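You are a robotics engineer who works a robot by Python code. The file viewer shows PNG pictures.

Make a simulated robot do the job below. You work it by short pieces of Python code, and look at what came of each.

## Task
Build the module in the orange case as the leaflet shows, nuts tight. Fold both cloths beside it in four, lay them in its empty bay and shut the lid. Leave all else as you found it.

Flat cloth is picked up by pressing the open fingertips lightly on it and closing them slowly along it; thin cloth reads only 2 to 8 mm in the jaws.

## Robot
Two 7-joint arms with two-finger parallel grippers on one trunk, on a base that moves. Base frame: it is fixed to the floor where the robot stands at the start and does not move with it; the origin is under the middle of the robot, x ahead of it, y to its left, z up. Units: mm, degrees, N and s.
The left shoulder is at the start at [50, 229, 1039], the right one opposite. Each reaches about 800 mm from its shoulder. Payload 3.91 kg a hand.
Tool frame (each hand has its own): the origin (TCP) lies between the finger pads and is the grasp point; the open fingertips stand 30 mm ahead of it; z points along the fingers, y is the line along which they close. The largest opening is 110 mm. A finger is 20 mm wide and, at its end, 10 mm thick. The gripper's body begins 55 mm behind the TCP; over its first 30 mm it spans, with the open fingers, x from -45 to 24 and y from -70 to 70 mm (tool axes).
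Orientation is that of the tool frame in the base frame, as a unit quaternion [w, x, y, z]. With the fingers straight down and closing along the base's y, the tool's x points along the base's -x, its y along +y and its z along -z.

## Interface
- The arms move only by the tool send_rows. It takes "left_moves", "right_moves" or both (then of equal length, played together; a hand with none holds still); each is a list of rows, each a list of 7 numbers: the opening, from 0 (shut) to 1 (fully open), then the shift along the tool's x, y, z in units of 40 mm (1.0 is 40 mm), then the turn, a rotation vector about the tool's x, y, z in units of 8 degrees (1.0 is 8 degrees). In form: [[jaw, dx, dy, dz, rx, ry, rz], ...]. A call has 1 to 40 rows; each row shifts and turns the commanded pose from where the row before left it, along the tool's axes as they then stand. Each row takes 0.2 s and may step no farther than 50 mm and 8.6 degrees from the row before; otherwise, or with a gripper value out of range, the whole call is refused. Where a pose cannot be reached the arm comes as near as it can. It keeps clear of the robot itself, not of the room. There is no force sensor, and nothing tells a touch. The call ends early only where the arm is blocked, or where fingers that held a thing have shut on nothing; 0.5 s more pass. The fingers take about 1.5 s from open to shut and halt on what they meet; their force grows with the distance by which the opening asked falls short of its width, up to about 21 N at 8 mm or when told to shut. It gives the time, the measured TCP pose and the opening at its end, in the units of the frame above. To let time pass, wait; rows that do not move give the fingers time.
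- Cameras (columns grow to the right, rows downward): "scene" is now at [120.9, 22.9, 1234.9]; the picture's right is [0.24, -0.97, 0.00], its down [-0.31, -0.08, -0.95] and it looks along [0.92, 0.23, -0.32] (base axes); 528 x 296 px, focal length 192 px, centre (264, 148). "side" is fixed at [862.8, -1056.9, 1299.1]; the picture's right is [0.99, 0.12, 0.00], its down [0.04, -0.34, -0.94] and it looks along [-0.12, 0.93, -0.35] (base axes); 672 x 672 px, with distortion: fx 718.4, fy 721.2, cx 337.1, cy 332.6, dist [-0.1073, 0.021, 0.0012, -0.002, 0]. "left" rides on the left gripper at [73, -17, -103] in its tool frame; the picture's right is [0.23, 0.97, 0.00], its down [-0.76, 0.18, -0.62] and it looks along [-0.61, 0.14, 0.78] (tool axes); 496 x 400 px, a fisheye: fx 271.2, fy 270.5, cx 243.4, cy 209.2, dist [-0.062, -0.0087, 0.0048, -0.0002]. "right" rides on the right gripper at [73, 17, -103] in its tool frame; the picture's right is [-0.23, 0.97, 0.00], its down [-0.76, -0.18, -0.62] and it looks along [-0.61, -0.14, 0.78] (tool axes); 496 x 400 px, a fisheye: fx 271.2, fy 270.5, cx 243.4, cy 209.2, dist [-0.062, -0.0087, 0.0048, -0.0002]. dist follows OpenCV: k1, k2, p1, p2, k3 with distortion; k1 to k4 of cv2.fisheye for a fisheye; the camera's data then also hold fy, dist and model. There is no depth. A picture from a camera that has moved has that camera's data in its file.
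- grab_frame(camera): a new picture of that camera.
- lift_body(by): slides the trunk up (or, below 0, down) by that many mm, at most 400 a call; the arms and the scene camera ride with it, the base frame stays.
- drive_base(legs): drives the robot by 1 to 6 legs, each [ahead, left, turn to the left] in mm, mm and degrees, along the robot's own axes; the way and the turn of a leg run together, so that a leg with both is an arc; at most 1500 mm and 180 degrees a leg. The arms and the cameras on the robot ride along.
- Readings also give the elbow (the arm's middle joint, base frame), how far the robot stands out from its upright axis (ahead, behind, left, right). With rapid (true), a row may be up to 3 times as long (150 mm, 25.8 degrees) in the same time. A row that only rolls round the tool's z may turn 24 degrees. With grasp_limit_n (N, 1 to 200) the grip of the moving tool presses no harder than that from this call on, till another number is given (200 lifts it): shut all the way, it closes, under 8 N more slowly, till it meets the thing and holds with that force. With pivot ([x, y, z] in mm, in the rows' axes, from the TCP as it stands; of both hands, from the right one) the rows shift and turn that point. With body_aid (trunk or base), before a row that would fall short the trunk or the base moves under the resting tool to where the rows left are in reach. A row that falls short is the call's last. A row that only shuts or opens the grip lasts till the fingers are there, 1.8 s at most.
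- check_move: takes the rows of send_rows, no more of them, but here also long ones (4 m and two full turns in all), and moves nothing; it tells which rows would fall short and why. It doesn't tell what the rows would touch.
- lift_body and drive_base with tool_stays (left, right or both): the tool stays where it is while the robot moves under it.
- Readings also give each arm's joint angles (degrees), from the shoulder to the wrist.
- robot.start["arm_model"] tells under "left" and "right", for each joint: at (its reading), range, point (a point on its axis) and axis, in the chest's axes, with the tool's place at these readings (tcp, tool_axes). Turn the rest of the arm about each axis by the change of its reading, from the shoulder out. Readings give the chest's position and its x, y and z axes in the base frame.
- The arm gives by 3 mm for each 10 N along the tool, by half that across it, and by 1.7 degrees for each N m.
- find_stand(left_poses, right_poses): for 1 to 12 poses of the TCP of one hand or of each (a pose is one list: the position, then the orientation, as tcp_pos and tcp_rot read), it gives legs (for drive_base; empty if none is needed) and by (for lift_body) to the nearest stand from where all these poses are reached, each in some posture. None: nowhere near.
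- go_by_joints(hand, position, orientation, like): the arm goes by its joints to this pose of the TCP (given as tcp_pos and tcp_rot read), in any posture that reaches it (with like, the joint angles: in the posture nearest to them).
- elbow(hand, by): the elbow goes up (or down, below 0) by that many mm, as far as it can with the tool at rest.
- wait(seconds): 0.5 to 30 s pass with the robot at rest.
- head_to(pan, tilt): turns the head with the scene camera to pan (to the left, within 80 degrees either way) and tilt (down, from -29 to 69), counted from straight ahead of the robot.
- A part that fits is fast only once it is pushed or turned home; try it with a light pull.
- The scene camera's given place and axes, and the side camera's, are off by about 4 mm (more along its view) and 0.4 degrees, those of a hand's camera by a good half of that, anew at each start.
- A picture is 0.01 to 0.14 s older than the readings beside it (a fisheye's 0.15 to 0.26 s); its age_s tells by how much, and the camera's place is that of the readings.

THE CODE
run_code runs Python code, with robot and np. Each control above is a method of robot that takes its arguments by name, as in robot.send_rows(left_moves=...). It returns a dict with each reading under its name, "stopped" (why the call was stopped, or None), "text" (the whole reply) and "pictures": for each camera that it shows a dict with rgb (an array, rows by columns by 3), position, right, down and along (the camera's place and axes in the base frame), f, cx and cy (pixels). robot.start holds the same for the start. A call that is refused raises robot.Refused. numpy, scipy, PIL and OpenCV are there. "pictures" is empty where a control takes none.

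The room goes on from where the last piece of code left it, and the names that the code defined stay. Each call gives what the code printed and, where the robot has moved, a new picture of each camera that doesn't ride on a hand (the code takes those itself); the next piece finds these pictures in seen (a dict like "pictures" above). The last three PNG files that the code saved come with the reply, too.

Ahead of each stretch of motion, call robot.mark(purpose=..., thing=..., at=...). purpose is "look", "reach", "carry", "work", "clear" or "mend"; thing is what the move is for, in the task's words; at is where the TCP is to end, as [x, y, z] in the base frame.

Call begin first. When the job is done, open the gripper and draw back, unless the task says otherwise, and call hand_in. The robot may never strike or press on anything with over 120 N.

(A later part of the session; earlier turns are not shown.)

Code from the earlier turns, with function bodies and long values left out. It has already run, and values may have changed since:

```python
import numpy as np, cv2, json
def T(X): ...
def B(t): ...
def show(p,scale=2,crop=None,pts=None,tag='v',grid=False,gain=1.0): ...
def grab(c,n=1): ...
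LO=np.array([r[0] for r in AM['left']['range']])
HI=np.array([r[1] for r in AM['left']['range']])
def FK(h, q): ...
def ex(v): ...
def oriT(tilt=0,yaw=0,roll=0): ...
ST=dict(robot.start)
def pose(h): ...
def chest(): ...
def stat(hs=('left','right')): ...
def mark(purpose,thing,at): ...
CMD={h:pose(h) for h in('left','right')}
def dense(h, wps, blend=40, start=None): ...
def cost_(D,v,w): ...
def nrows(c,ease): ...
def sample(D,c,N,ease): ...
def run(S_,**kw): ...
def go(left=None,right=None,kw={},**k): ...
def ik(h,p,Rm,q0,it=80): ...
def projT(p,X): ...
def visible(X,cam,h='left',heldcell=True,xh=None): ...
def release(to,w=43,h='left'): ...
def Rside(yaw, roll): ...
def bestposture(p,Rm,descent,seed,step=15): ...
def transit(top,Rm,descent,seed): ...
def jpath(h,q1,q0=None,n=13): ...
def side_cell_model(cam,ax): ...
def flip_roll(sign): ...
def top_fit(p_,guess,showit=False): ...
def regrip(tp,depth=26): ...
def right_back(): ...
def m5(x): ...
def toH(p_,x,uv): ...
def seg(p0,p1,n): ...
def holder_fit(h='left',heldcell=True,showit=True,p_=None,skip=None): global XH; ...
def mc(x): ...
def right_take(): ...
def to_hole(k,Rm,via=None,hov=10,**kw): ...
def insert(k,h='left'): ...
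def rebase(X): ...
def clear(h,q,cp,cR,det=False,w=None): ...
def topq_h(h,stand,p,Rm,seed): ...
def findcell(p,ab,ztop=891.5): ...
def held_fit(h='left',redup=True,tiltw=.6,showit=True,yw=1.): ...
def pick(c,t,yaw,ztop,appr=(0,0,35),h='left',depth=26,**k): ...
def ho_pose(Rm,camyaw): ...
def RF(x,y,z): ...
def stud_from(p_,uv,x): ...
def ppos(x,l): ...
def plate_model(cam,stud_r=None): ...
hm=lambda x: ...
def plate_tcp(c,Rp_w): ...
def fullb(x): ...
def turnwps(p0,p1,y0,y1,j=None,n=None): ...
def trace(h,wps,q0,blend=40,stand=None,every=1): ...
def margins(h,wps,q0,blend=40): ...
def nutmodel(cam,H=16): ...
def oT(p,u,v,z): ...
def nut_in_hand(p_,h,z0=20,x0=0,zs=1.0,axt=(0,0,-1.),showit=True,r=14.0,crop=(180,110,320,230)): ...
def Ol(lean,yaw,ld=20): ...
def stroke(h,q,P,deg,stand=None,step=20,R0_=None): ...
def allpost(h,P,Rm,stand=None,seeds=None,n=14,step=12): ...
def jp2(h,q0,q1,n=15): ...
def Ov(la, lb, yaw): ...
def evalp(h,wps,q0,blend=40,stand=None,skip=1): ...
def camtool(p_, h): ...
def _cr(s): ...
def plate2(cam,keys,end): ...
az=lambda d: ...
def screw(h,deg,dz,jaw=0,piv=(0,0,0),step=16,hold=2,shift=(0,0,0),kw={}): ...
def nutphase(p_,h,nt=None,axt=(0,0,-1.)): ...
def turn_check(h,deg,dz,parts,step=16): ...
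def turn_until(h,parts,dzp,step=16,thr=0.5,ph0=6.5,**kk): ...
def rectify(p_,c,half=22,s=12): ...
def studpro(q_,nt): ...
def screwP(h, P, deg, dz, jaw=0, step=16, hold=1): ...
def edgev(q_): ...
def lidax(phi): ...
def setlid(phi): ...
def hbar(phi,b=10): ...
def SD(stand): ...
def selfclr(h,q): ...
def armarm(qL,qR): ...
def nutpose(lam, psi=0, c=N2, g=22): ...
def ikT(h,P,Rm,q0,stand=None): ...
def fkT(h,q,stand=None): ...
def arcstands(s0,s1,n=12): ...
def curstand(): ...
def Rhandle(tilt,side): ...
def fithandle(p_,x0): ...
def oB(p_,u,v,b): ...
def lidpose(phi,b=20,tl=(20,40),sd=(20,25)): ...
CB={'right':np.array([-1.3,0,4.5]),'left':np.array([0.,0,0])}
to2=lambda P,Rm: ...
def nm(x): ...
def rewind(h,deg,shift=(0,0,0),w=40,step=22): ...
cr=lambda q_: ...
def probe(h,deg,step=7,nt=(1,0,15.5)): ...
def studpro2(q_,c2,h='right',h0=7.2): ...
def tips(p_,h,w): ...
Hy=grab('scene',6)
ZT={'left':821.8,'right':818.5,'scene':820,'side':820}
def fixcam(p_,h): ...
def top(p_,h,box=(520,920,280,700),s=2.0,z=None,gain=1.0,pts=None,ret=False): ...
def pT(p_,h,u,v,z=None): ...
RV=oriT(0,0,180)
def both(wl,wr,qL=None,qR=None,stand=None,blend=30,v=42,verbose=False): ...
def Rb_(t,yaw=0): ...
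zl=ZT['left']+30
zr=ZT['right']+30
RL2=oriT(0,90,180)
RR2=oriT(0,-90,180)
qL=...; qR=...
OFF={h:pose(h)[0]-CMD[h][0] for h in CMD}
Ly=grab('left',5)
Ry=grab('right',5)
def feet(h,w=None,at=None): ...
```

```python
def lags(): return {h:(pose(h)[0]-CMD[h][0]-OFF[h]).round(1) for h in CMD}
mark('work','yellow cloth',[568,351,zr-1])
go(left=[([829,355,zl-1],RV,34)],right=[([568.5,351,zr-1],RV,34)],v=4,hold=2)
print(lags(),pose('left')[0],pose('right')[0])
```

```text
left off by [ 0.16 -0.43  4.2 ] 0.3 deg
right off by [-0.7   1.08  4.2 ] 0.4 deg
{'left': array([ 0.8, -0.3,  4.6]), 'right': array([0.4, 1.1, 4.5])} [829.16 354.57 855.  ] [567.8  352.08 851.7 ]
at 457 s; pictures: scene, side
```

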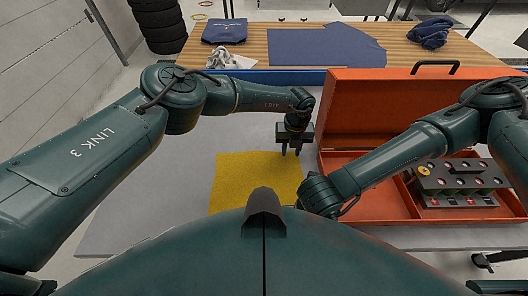

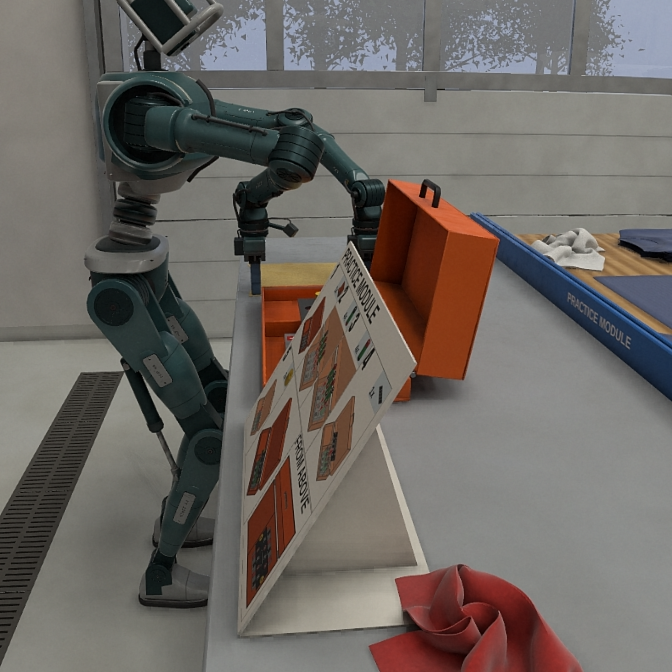

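```python
ZC={'left':855.0,'right':851.7}
def pinch(hs,w0,press=1.8,zc=None,steps=5,move=None):
    S_={}
    ws=list(np.arange(w0,11,-steps))+[6,0,0]
    for h in hs:
        c0,R0=CMD[h]; z=(zc or ZC)[h]-OFF[h][2]-press; mv=np.zeros(3) if move is None else np.array(move[h],float)
        S_[h]=[(np.r_[c0[:2],z]+mv*(1-w/w0),R0,w) for w in ws]
    r=run(S_); print({h:ST[h+'_width'] for h in hs},lags(),r.get('stopped')); return r
pinch(['left','right'],34)
Ly=grab('left',5); Ry=grab('right',5); show(Ly,3,(100,60,400,270)); show(Ry,3,(100,60,400,270))
```

```text
left off by [-0.5  -0.18  1.5 ] 0.4 deg
right off by [-1.17  0.37  1.5 ] 0.3 deg
{'left': 0.0, 'right': 0.0} {'left': array([ 0.1, -0.1,  1.9]), 'right': array([-0.1,  0.3,  1.8])} None
at 460 s; pictures: scene, side, v186.png, v187.png
```

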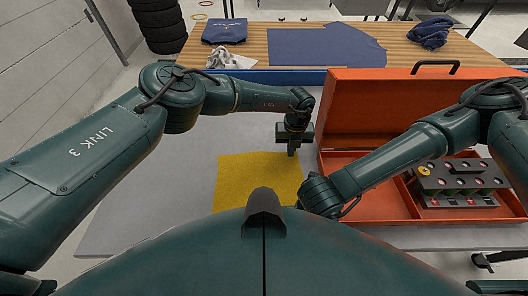

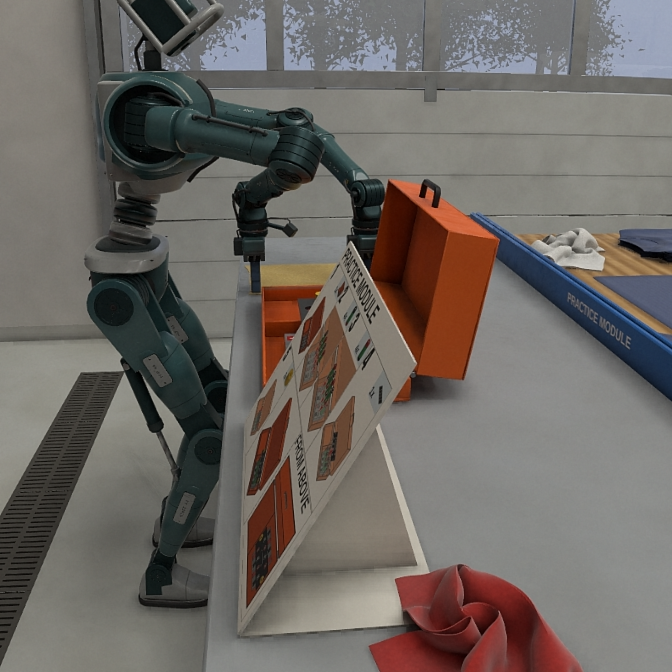

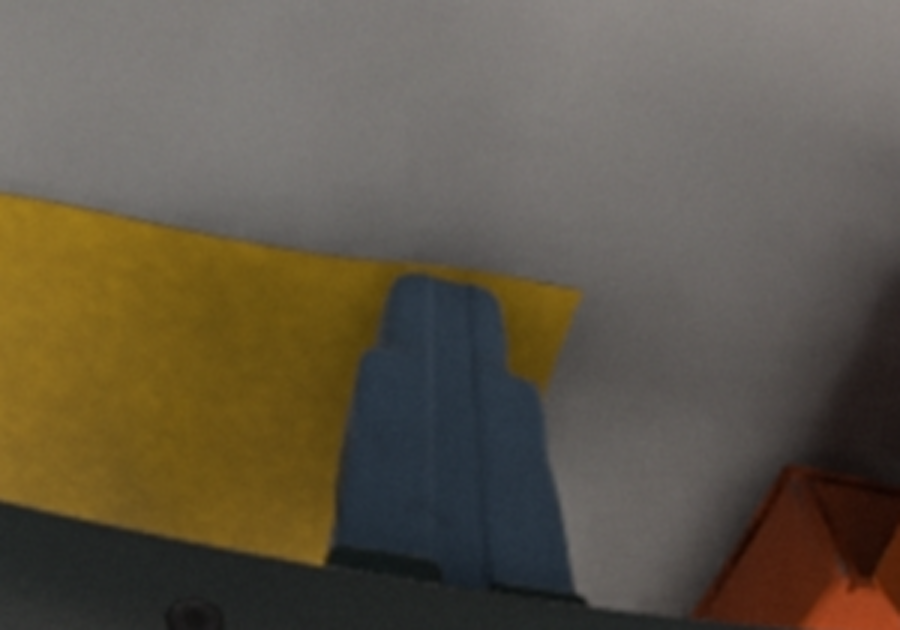

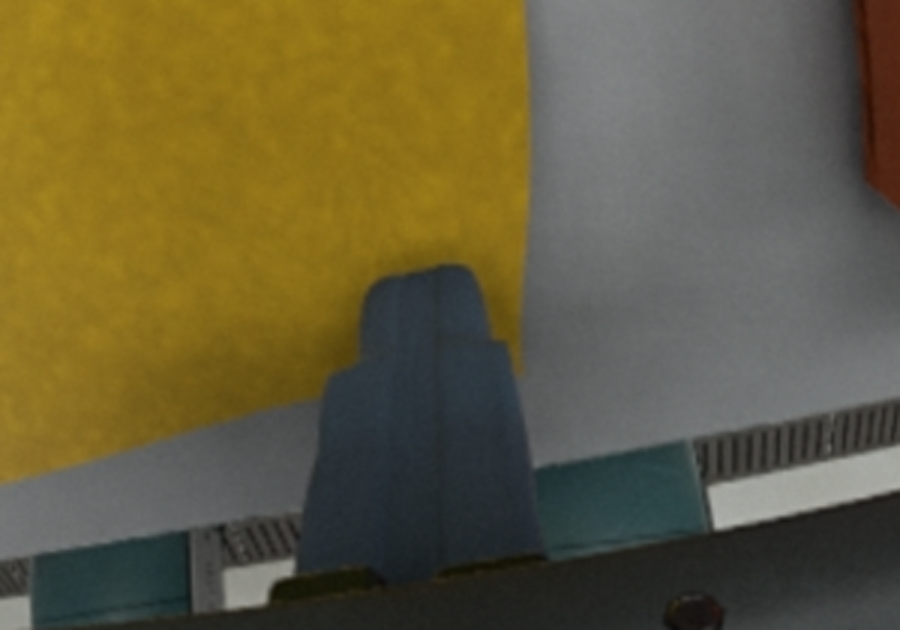

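```python
Hy2=grab('scene',6)
show({'rgb':np.hstack([top(Ly,'left',(740,880,290,560),2.2,pts=feet('left'),ret=True,gain=1.3),top(Ry,'right',(520,660,290,560),2.2,pts=feet('right'),ret=True,gain=1.3)])},1)
show({'rgb':np.hstack([top(Hy,'scene',s=1.4,ret=True),top(Hy2,'scene',s=1.4,ret=True)])},1)
Sy=grab('side',6); show(Sy,5,(355,555,600,672),gain=1.2)
```

```text
at 460 s; pictures: v188.png, v189.png, v190.png
```

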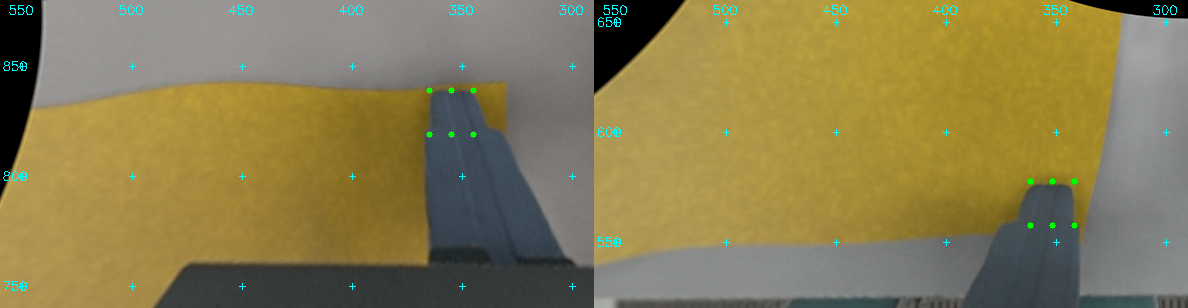

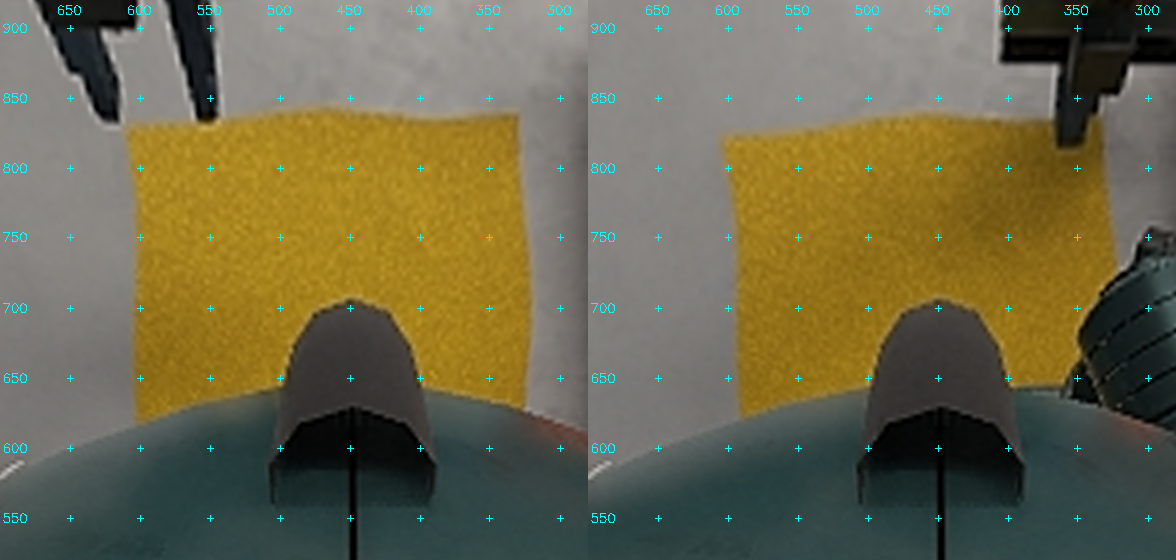

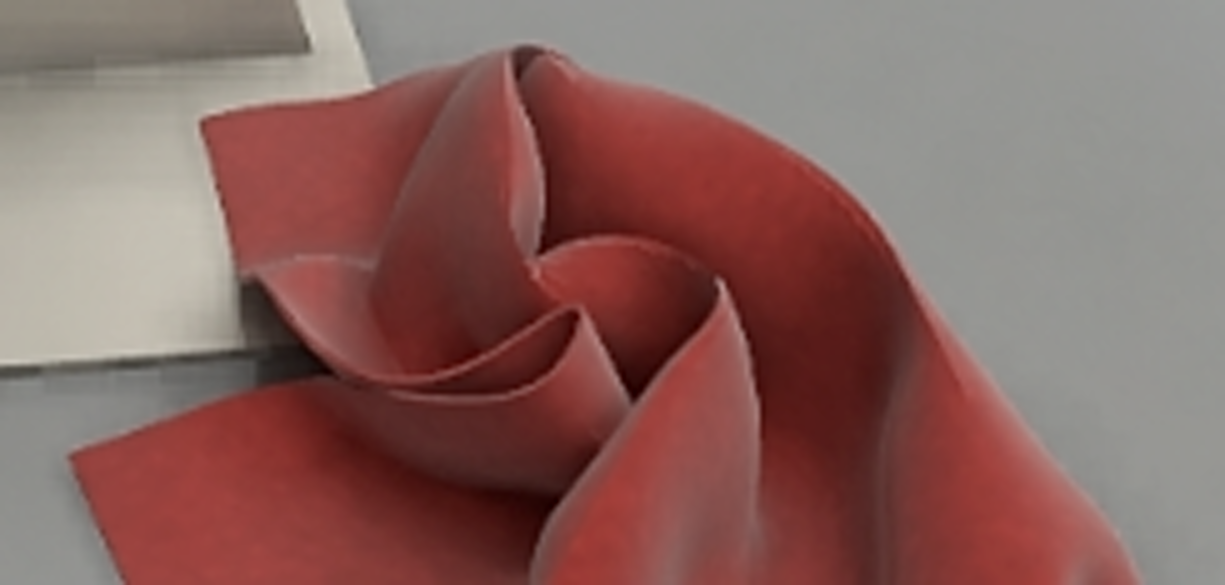

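```python
ZT['left']=823.0; ZT['right']=819.7
zl,zr=ZC['left'],ZC['right']
print('to mid'); qL,qR=both([([828,365,zl+22],RV),([820,465,zl+22],RV),([820,465,zl],RV)],[([569,360,zr+22],RV),([570,459,zr+22],RV),([570,459,zr],RV)])
for bc in (447,480,515):
    print('strip centre',bc); b0=bc-70
    wl=[([820,455,zl+70],RV),([820,b0-10,zl+120],RV),([820,b0+25,zl+75],Rb_(-20)),([820,b0+110,zl+8],Rb_(-45)),([820,b0+150,zl+50],Rb_(-45))]
    wr=[(np.array(p)-[250,4,3.3],Rm) for p,Rm in wl]
    q1,q2=both(wl,wr,qL,qR)
    for toe in (0,12):
        RL2=oriT(0,90-toe,180); RR2=oriT(0,-90+toe,180)
        both([([760,bc+90,zl+70],oriT(0,45,180)),([700,bc+56,zl+30],RL2),([700,bc+56,zl],RL2),([700,bc+56,zl+120],RL2)],[([600,bc-60,zr+70],oriT(0,-40,180)),([689,bc-56,zr+30],RR2),([689,bc-56,zr],RR2),([689,bc-56,zr+120],RR2)],q1,q2)
```

```text
to mid
   left [  91.    5. -124.   74.  -78.   58.   65.] {'e': 0.0, 'lim': 12.0, 'clr': (44, 'lid', 26), 'self': 70.0}
   right [  79.    7. -114.  119. -113.   74.  117.] {'e': 0.0, 'lim': 10.0, 'clr': (72, 'case', 24), 'self': 55.0}
   arms 106 rows 5
strip centre 447
   left [ 75.  41. -98.  87. -59.  43.  25.] {'e': 0.0, 'lim': 20.0, 'clr': (53, 'table', 20), 'self': 87.0}
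   right [  75.  -21. -108.   84.  -88.  113.  110.] {'e': 25.6, 'lim': 2.0, 'clr': (50, 'table', 22), 'self': 40.0}
   arms 98 rows 12
   left [ 129.    6. -140.  114.  -58.   41.  165.] {'e': 8.3, 'lim': 2.0, 'clr': (90, 'table', 24), 'self': 82.0}
   right [  56.   22.  -63.  116. -114.  113.  170.] {'e': 4.7, 'lim': 2.0, 'clr': (93, 'table', 26), 'self': 50.0}
   arms 20 rows 18
   left [ 111.   20. -120.  114.  -79.   62.  164.] {'e': 0.0, 'lim': 4.0, 'clr': (89, 'table', 24), 'self': 129.0}
   right [ 81.  28. -88. 116. -99.  91. 166.] {'e': 0.0, 'lim': 4.0, 'clr': (93, 'table', 26), 'self': 49.0}
   arms 12 rows 17
strip centre 480
   left [ 75.  45. -98.  87. -56.  45.  20.] {'e': 0.0, 'lim': 24.0, 'clr': (53, 'table', 20), 'self': 97.0}
   right [  72.  -21. -105.   82.  -92.  113.  109.] {'e': 46.8, 'lim': 2.0, 'clr': (55, 'table', 26), 'self': 37.0}
   arms 95 rows 12
   left [  63.   30.  -68.  118. -108.  107.  170.] {'e': 0.0, 'lim': 2.0, 'clr': (90, 'table', 24), 'self': 145.0}
   right [  56.   17.  -64.  112. -116.  113.  170.] {'e': 10.0, 'lim': 2.0, 'clr': (97, 'table', 26), 'self': 47.0}
   arms 19 rows 18
   left [ 111.   27. -120.  118.  -82.   64.  162.] {'e': 0.0, 'lim': 6.0, 'clr': (89, 'table', 24), 'self': 143.0}
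   right [  76.   21.  -83.  112. -102.   96.  168.] {'e': 0.0, 'lim': 4.0, 'clr': (97, 'table', 26), 'self': 47.0}
   arms 12 rows 17
strip centre 515
   left [ 75.  49. -98.  87. -53.  48.  15.] {'e': 0.0, 'lim': 24.0, 'clr': (53, 'table', 20), 'self': 106.0}
   right [  69.  -21. -101.   80.  -97.  113.  107.] {'e': 69.9, 'lim': 2.0, 'clr': (59, 'table', 26), 'self': 34.0}
   arms 96 rows 11
   left [ 83.  41. -90. 120. -97.  89. 170.] {'e': 0.0, 'lim': 2.0, 'clr': (90, 'table', 24), 'self': 159.0}
   right [  57.   10.  -64.  107. -118.  113.  170.] {'e': 13.5, 'lim': 2.0, 'clr': (99, 'case', 5), 'self': 43.0}
   arms 19 rows 18
   left [ 110.   35. -120.  120.  -84.   66.  158.] {'e': 0.0, 'lim': 10.0, 'clr': (89, 'table', 24), 'self': 157.0}
   right [  71.   14.  -78.  107. -106.  102.  168.] {'e': 0.0, 'lim': 3.0, 'clr': (102, 'table', 26), 'self': 43.0}
   arms 12 rows 17
at 460 s; pictures: none, as the robot has not moved
```

```python
mark('mend','yellow cloth',[570,459,zr+8])
go(left=[([829,358,zl+18],RV,10),([822,465,zl+22],RV,84),([820,465,zl+7],RV,84)],right=[([569,354,zr+18],RV,10),([570,459,zr+22],RV,84),([570,459,zr+7],RV,84)],v=26,blend=12,hold=3)
OFF={h:pose(h)[0]-CMD[h][0] for h in CMD}; print(OFF,ST['left_width'],ST['right_width'])
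Ly=grab('left',5); Ry=grab('right',5); Hy=grab('scene',6)
show({'rgb':np.vstack([top(Ly,'left',(740,880,290,640),2.6,pts=feet('left'),ret=True,gain=1.3),top(Ry,'right',(520,660,290,640),2.6,pts=feet('right'),ret=True,gain=1.3)])},1)
```

```text
{'left': array([-0.77,  0.38, -0.5 ]), 'right': array([-0.02, -0.08, -0.1 ])} 84.1 84.2
at 462 s; pictures: scene, side, v191.png
```

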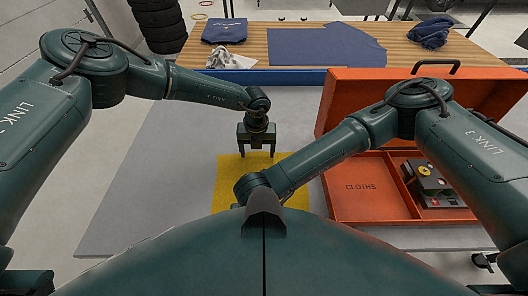

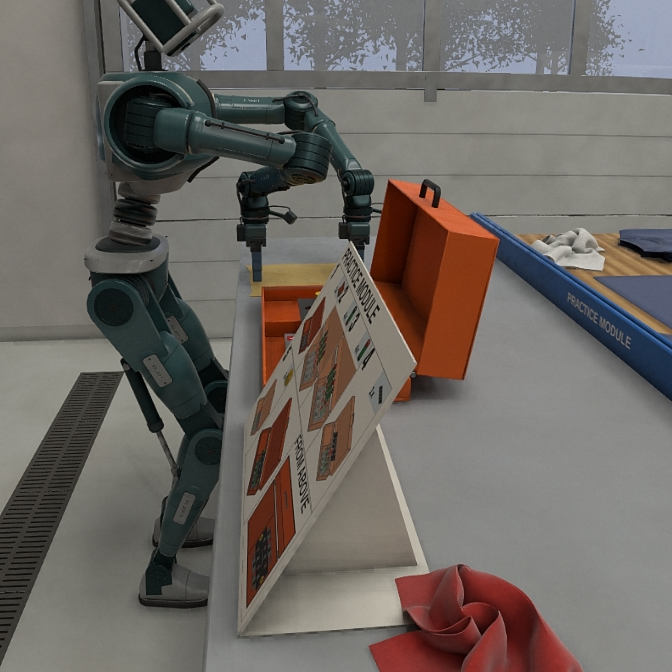

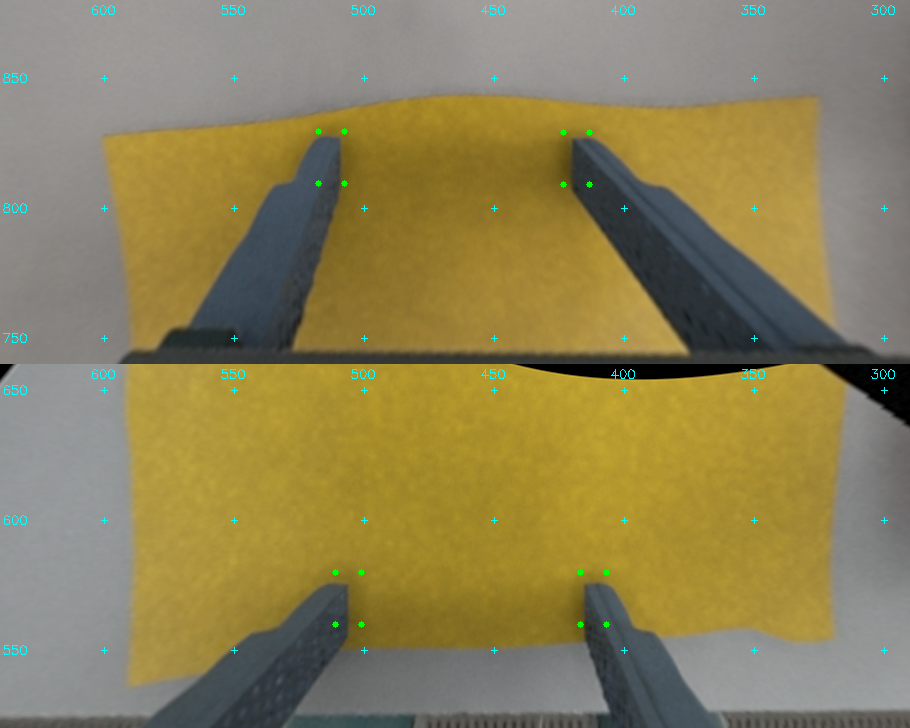

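```python
mark('work','yellow cloth',[572,455,zr-2])
go(left=[([818,462.5,zl-1.5],RV,84)],right=[([572,455,zr-2],RV,84)],v=4,hold=1); print(lags())
ZC={h:pose(h)[0][2] for h in CMD}; print(ZC)
pinch(['left','right'],84,press=2.0,steps=6)
Ly=grab('left',5); Ry=grab('right',5); show(Ly,2); show(Ry,2)
```

```text
left off by [-0.3   0.66  1.8 ] 0.2 deg
right off by [-0.95  0.91  2.1 ] 0.5 deg
{'left': array([0.5, 0.3, 2.3]), 'right': array([-0.9,  1. ,  2.2])}
{'left': np.float64(855.3), 'right': np.float64(851.8)}
left off by [-0.04 -0.01  1.8 ] 0.2 deg
right off by [-0.69  0.24  2.  ] 0.3 deg
{'left': 14.0, 'right': 7.4} {'left': array([ 0.7, -0.4,  2.3]), 'right': array([-0.7,  0.3,  2.1])} None
at 474 s; pictures: scene, side, v192.png, v193.png
```

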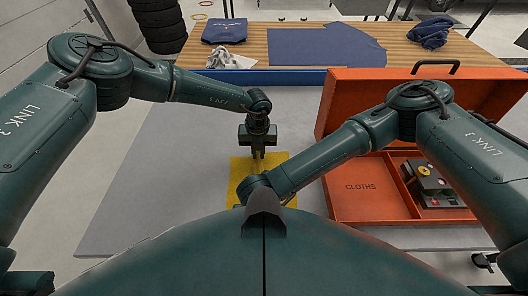

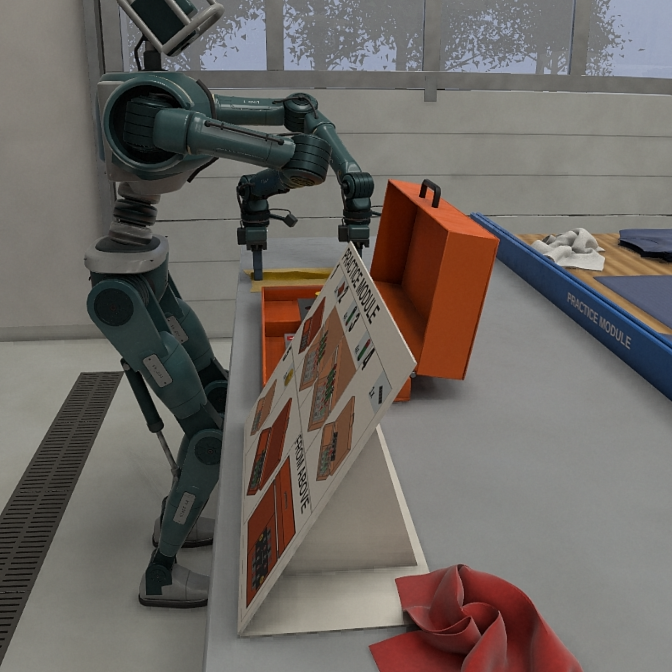

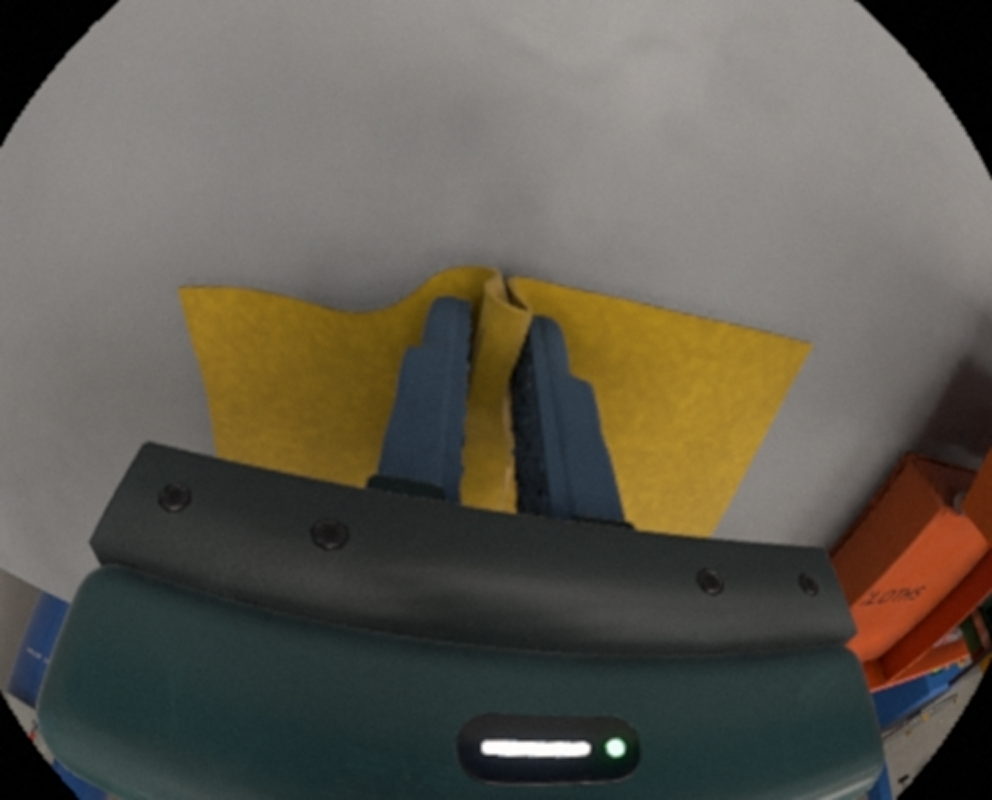

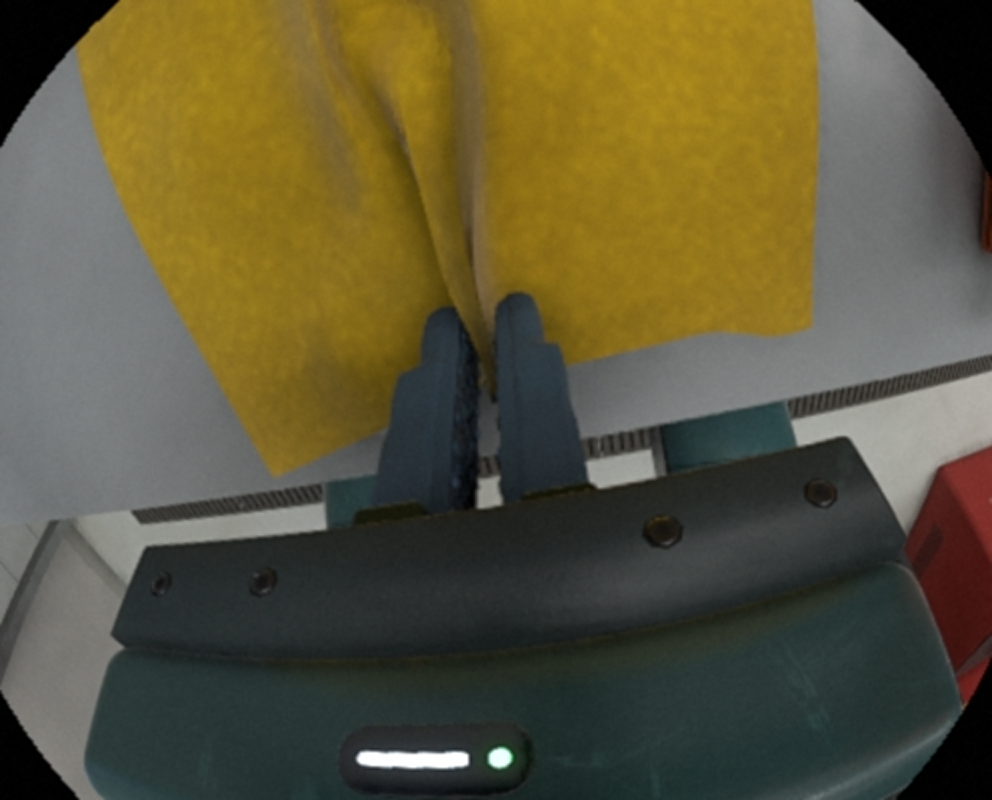

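```python
print('far',pT(Ly,'left',90.5,144),pT(Ly,'left',405.5,172),'near',pT(Ry,'right',138,238),pT(Ry,'right',406,163.5))
cl_,cr_=CMD['left'][0].copy(),CMD['right'][0].copy(); mark('work','yellow cloth',cr_+[0,-35,122])
go(left=[(cl_+[1,0,60],RV,0),(cl_+[2,-38,122],RV,0)],right=[(cr_+[-1,0,60],RV,0),(cr_+[-2,-32,122],RV,0)],v=20,blend=25,hold=3)
print(ST['left_width'],ST['right_width'])
Ly=grab('left',5); Ry=grab('right',5); Sy=grab('side',5); show(Ly,2); show(Ry,2); show(Sy,5,(220,150,400,310))
```

```text
far [818.56 556.6  824.  ] [844.52 361.84 824.  ] near [531.87 542.85 820.7 ] [554.43 354.03 820.7 ]
14.0 3.8
at 478 s; pictures: scene, side, v194.png, v195.png, v196.png
```

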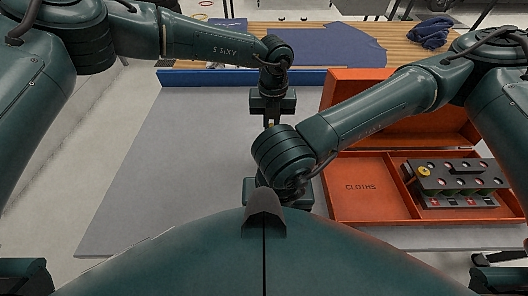

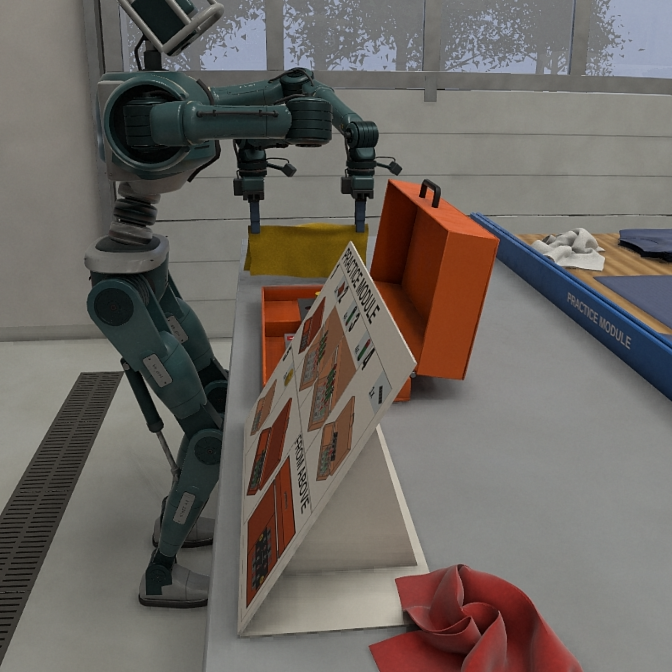

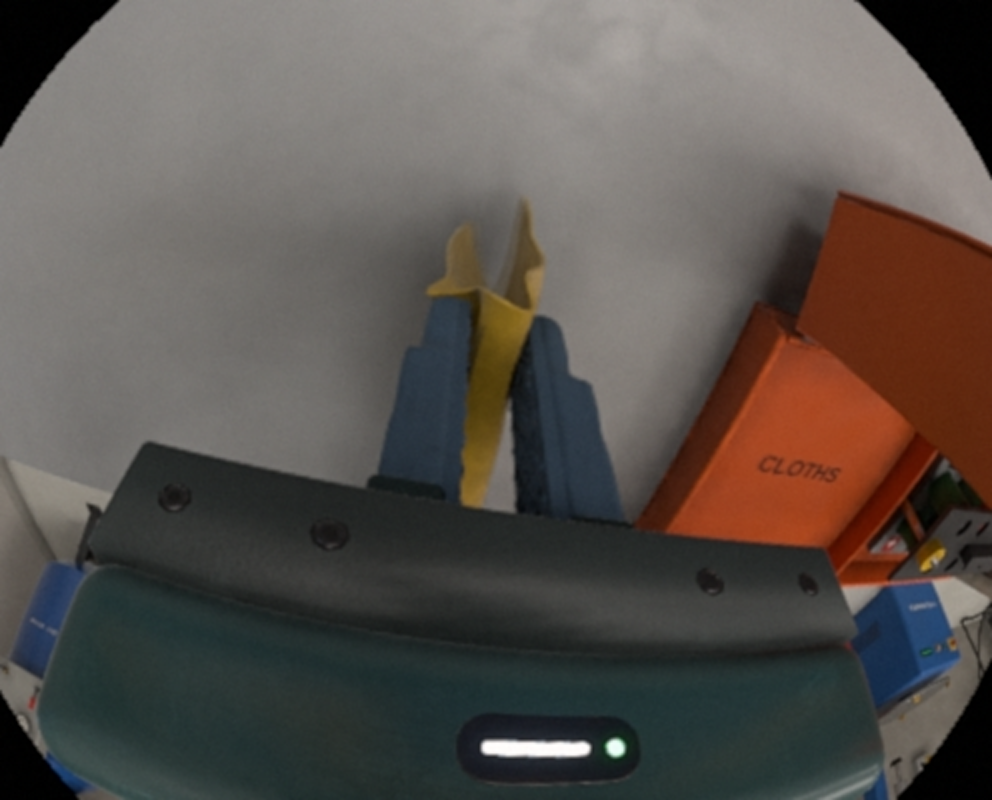

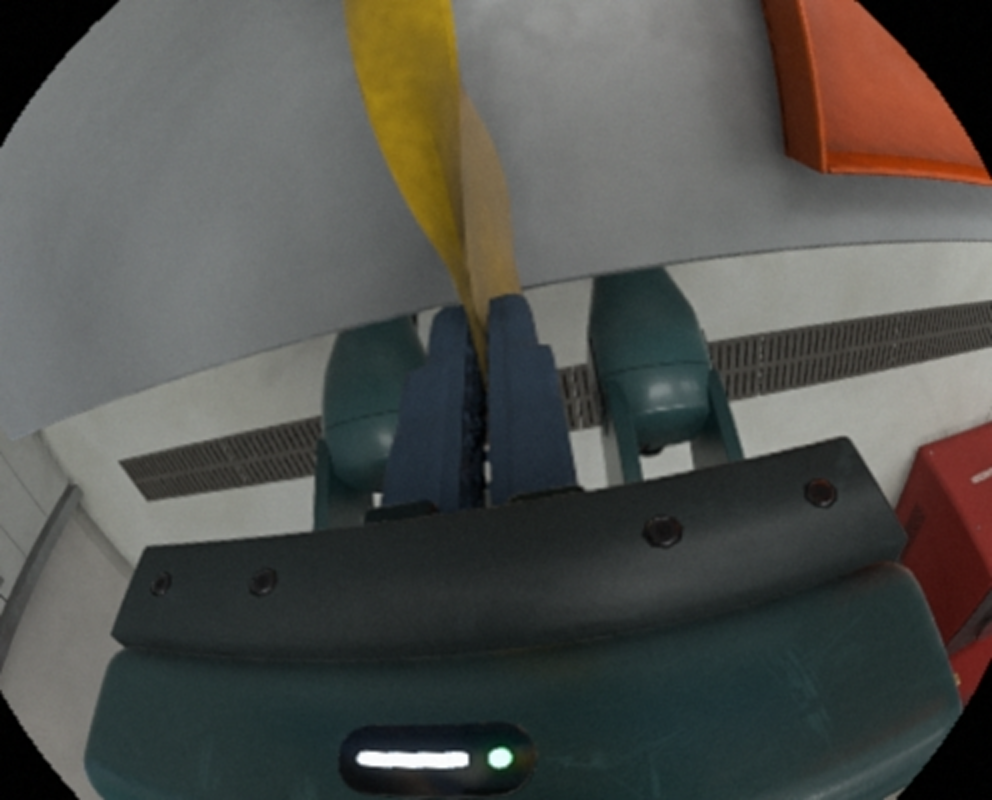

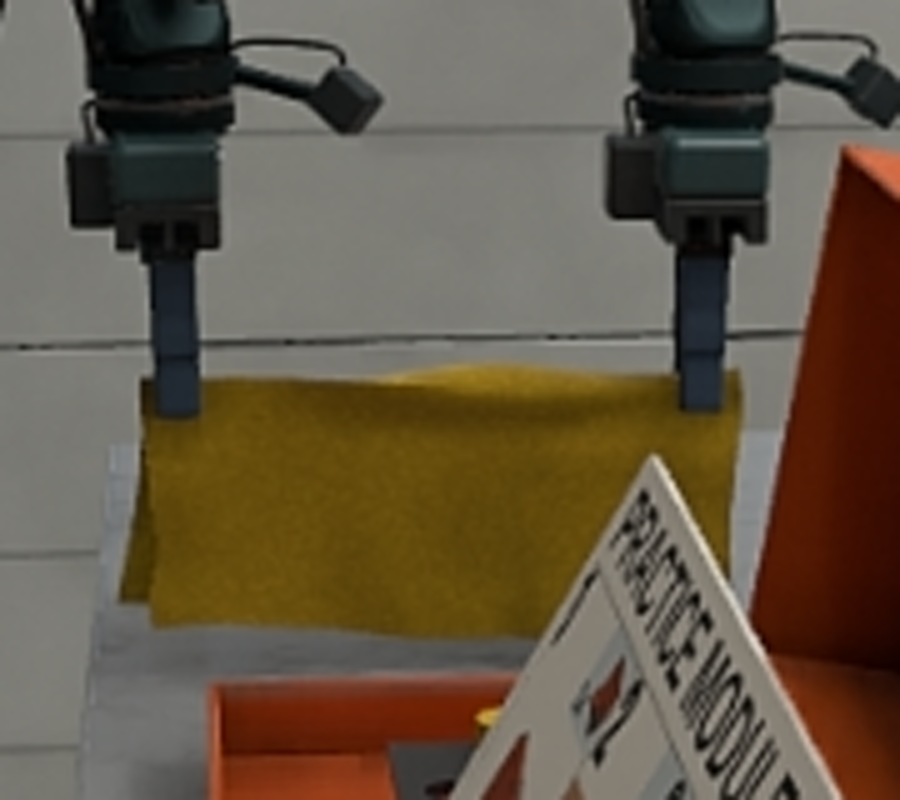

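```python
def tipto(P,Rm): return np.array(P,float)-Rm[:,2]*30
def laypath(h,a,b0,sg=1,L=105,zs=None,tilt=20,zend=9):
    zs=ZC[h]-30 if zs is None else zs; out=[]
    for db,dz,t in((18,L-12,.1),(60,L*.62,.5),(L+18,zend,1)):
        Rm=Rb_(-sg*tilt*t); out.append((tipto([a,b0+sg*db,zs+dz],Rm),Rm,0))
    return out
wl=laypath('left',830,424); wr=laypath('right',580,423)
both(wl,wr)
mark('work','yellow cloth',wr[-1][0])
go(left=wl,right=wr,v=16,blend=25,hold=2); print(ST['left_width'],ST['right_width'],lags())
Ly=grab('left',5); Ry=grab('right',5); Sy=grab('side',5); show(Ly,2); show(Ry,2); show(Sy,5,(220,150,400,310))
```

```text
left [  87.   32. -116.   84.  -74.   47.   44.] {'e': 0.0, 'lim': 28.0, 'clr': (74, 'table', 20), 'self': 105.0}
   right [  77.  -21. -112.   84.  -94.   91.  108.] {'e': 0.0, 'lim': 2.0, 'clr': (71, 'table', 26), 'self': 43.0}
   arms 106 rows 6
13.9 3.8 {'left': array([-0.1,  0.3,  0.1]), 'right': array([-0.8,  0.1, -0.1])}
at 481 s; pictures: scene, side, v197.png, v198.png, v199.png
```

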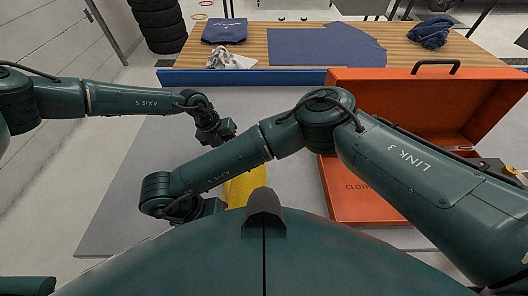

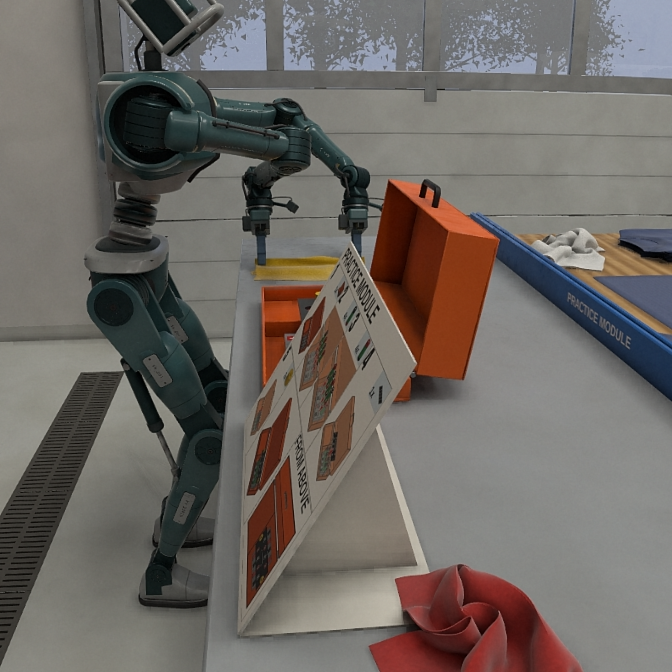

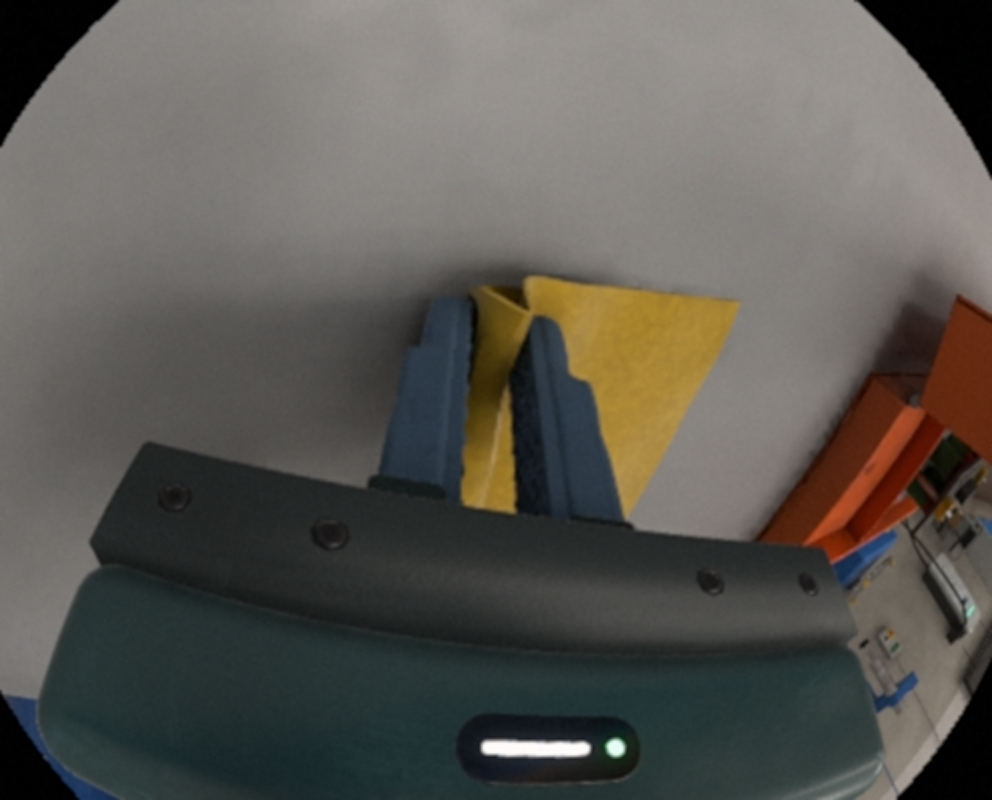

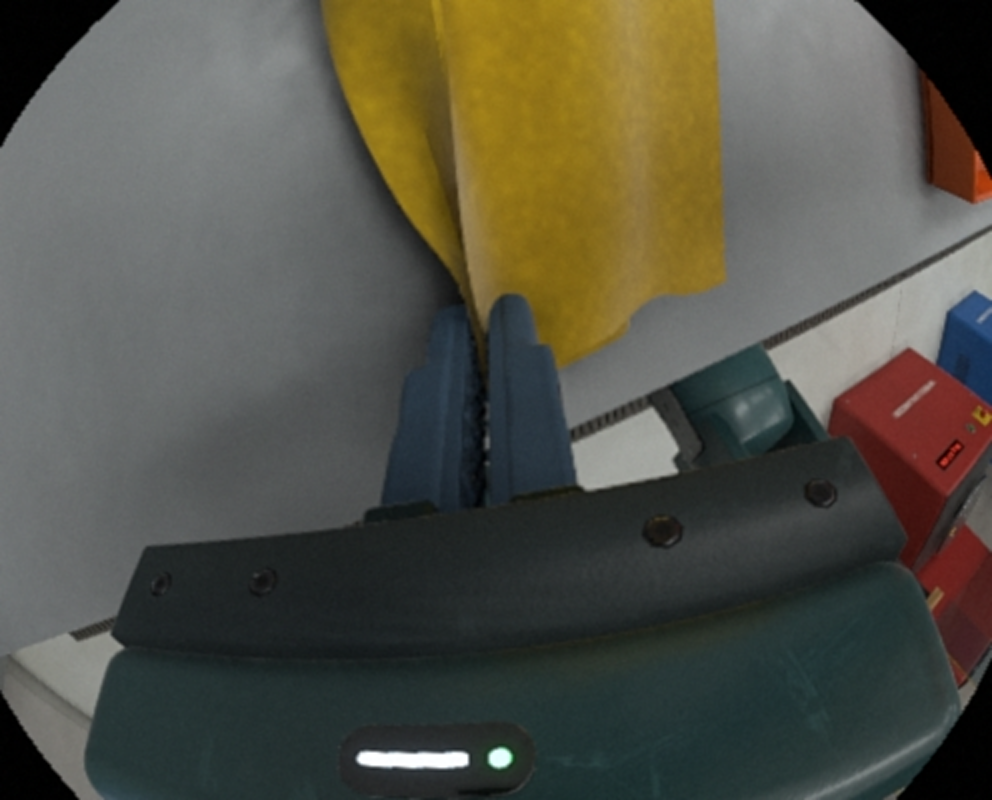

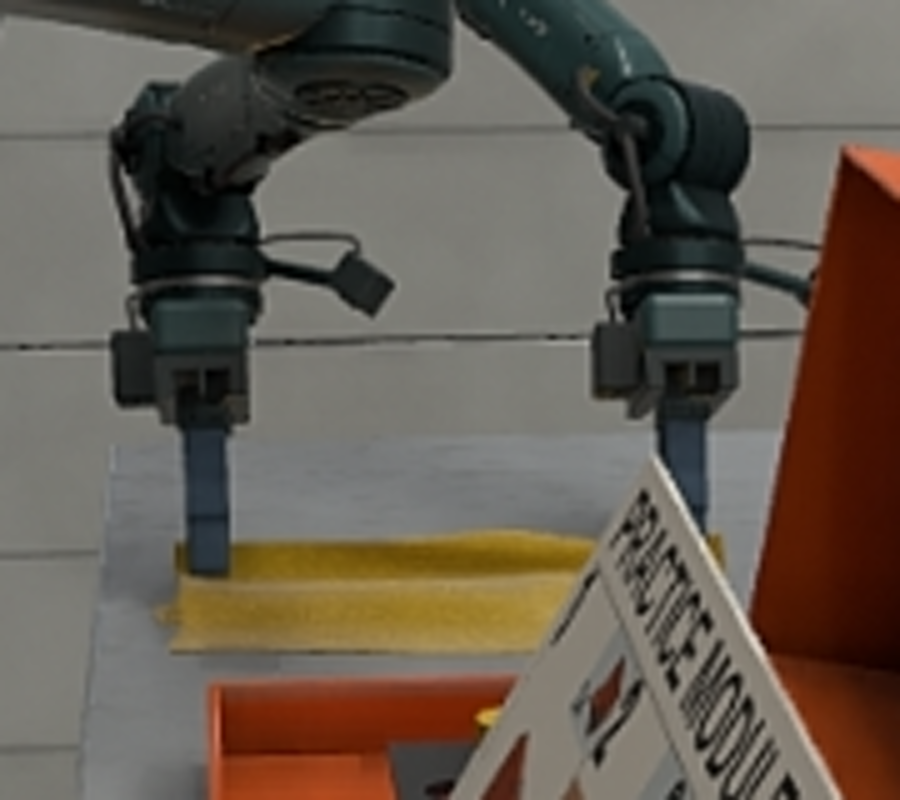

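```python
(cl_,Rl_),(cr_,Rr_)=CMD['left'],CMD['right']
mark('clear','yellow cloth',cr_+[20,10,100])
run({'left':[(cl_+[0,8,0],Rl_,36)]*2,'right':[(cr_+[0,8,0],Rr_,34)]*2})
wl=[(cl_+[0,45,2],Rl_,36),(cl_+[-20,65,60],Rb_(-10),60),([800,590,zl+125],oriT(0,20,180),84)]
wr=[(cr_+[0,38,2],Rb_(-14),34),(cr_+[5,35,60],Rb_(-5),60),([610,470,zr+125],oriT(0,0,180),84)]
both(wl,wr,blend=15)
go(left=wl,right=wr,v=24,blend=15,hold=3); stat()
Ly=grab('left',5); Ry=grab('right',5); Sy=grab('side',5); Hy=grab('scene',6)
show({'rgb':np.hstack([top(Ly,'left',(520,880,400,640),2.2,z=826,ret=True,gain=1.2),top(Ry,'right',(520,880,400,640),2.2,z=823,ret=True,gain=1.2)])},1); show(Sy,7,(235,225,380,300)); show(Ry,2)
```

```text
left [ 109.   31. -122.   99.  -76.   67.   80.] {'e': 0.0, 'lim': 25.0, 'clr': (75, 'table', 24), 'self': 155.0}
   right [  78.   11.  -88.  119. -100.   96.  108.] {'e': 0.0, 'lim': 2.0, 'clr': (76, 'table', 26), 'self': 36.0}
   arms 81 rows 7
t 485.0 chest [ 331.53  447.57 1203.2 ] hd -0.1 out [560.0, 300.0, 450.0, 320.0]
left [799.8  590.43 979.  ] w 84.4 z [  -0.   -0. -100.] x [94. 34. -0.] q [ 109.   31. -122.   99.  -76.   67.   80.] elb [ 645.  822. 1283.] clr 212 ('table', 24)
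right [608.95 470.32 976.2 ] w 85.1 z [   0.   -0. -100.] x [100.  -0.   0.] q [ 89.  10. -96. 120. -94.  85. 110.] elb [ 689.  183. 1195.] clr 146 ('lid', 5)
at 485 s; pictures: scene, side, v200.png, v201.png, v202.png
```

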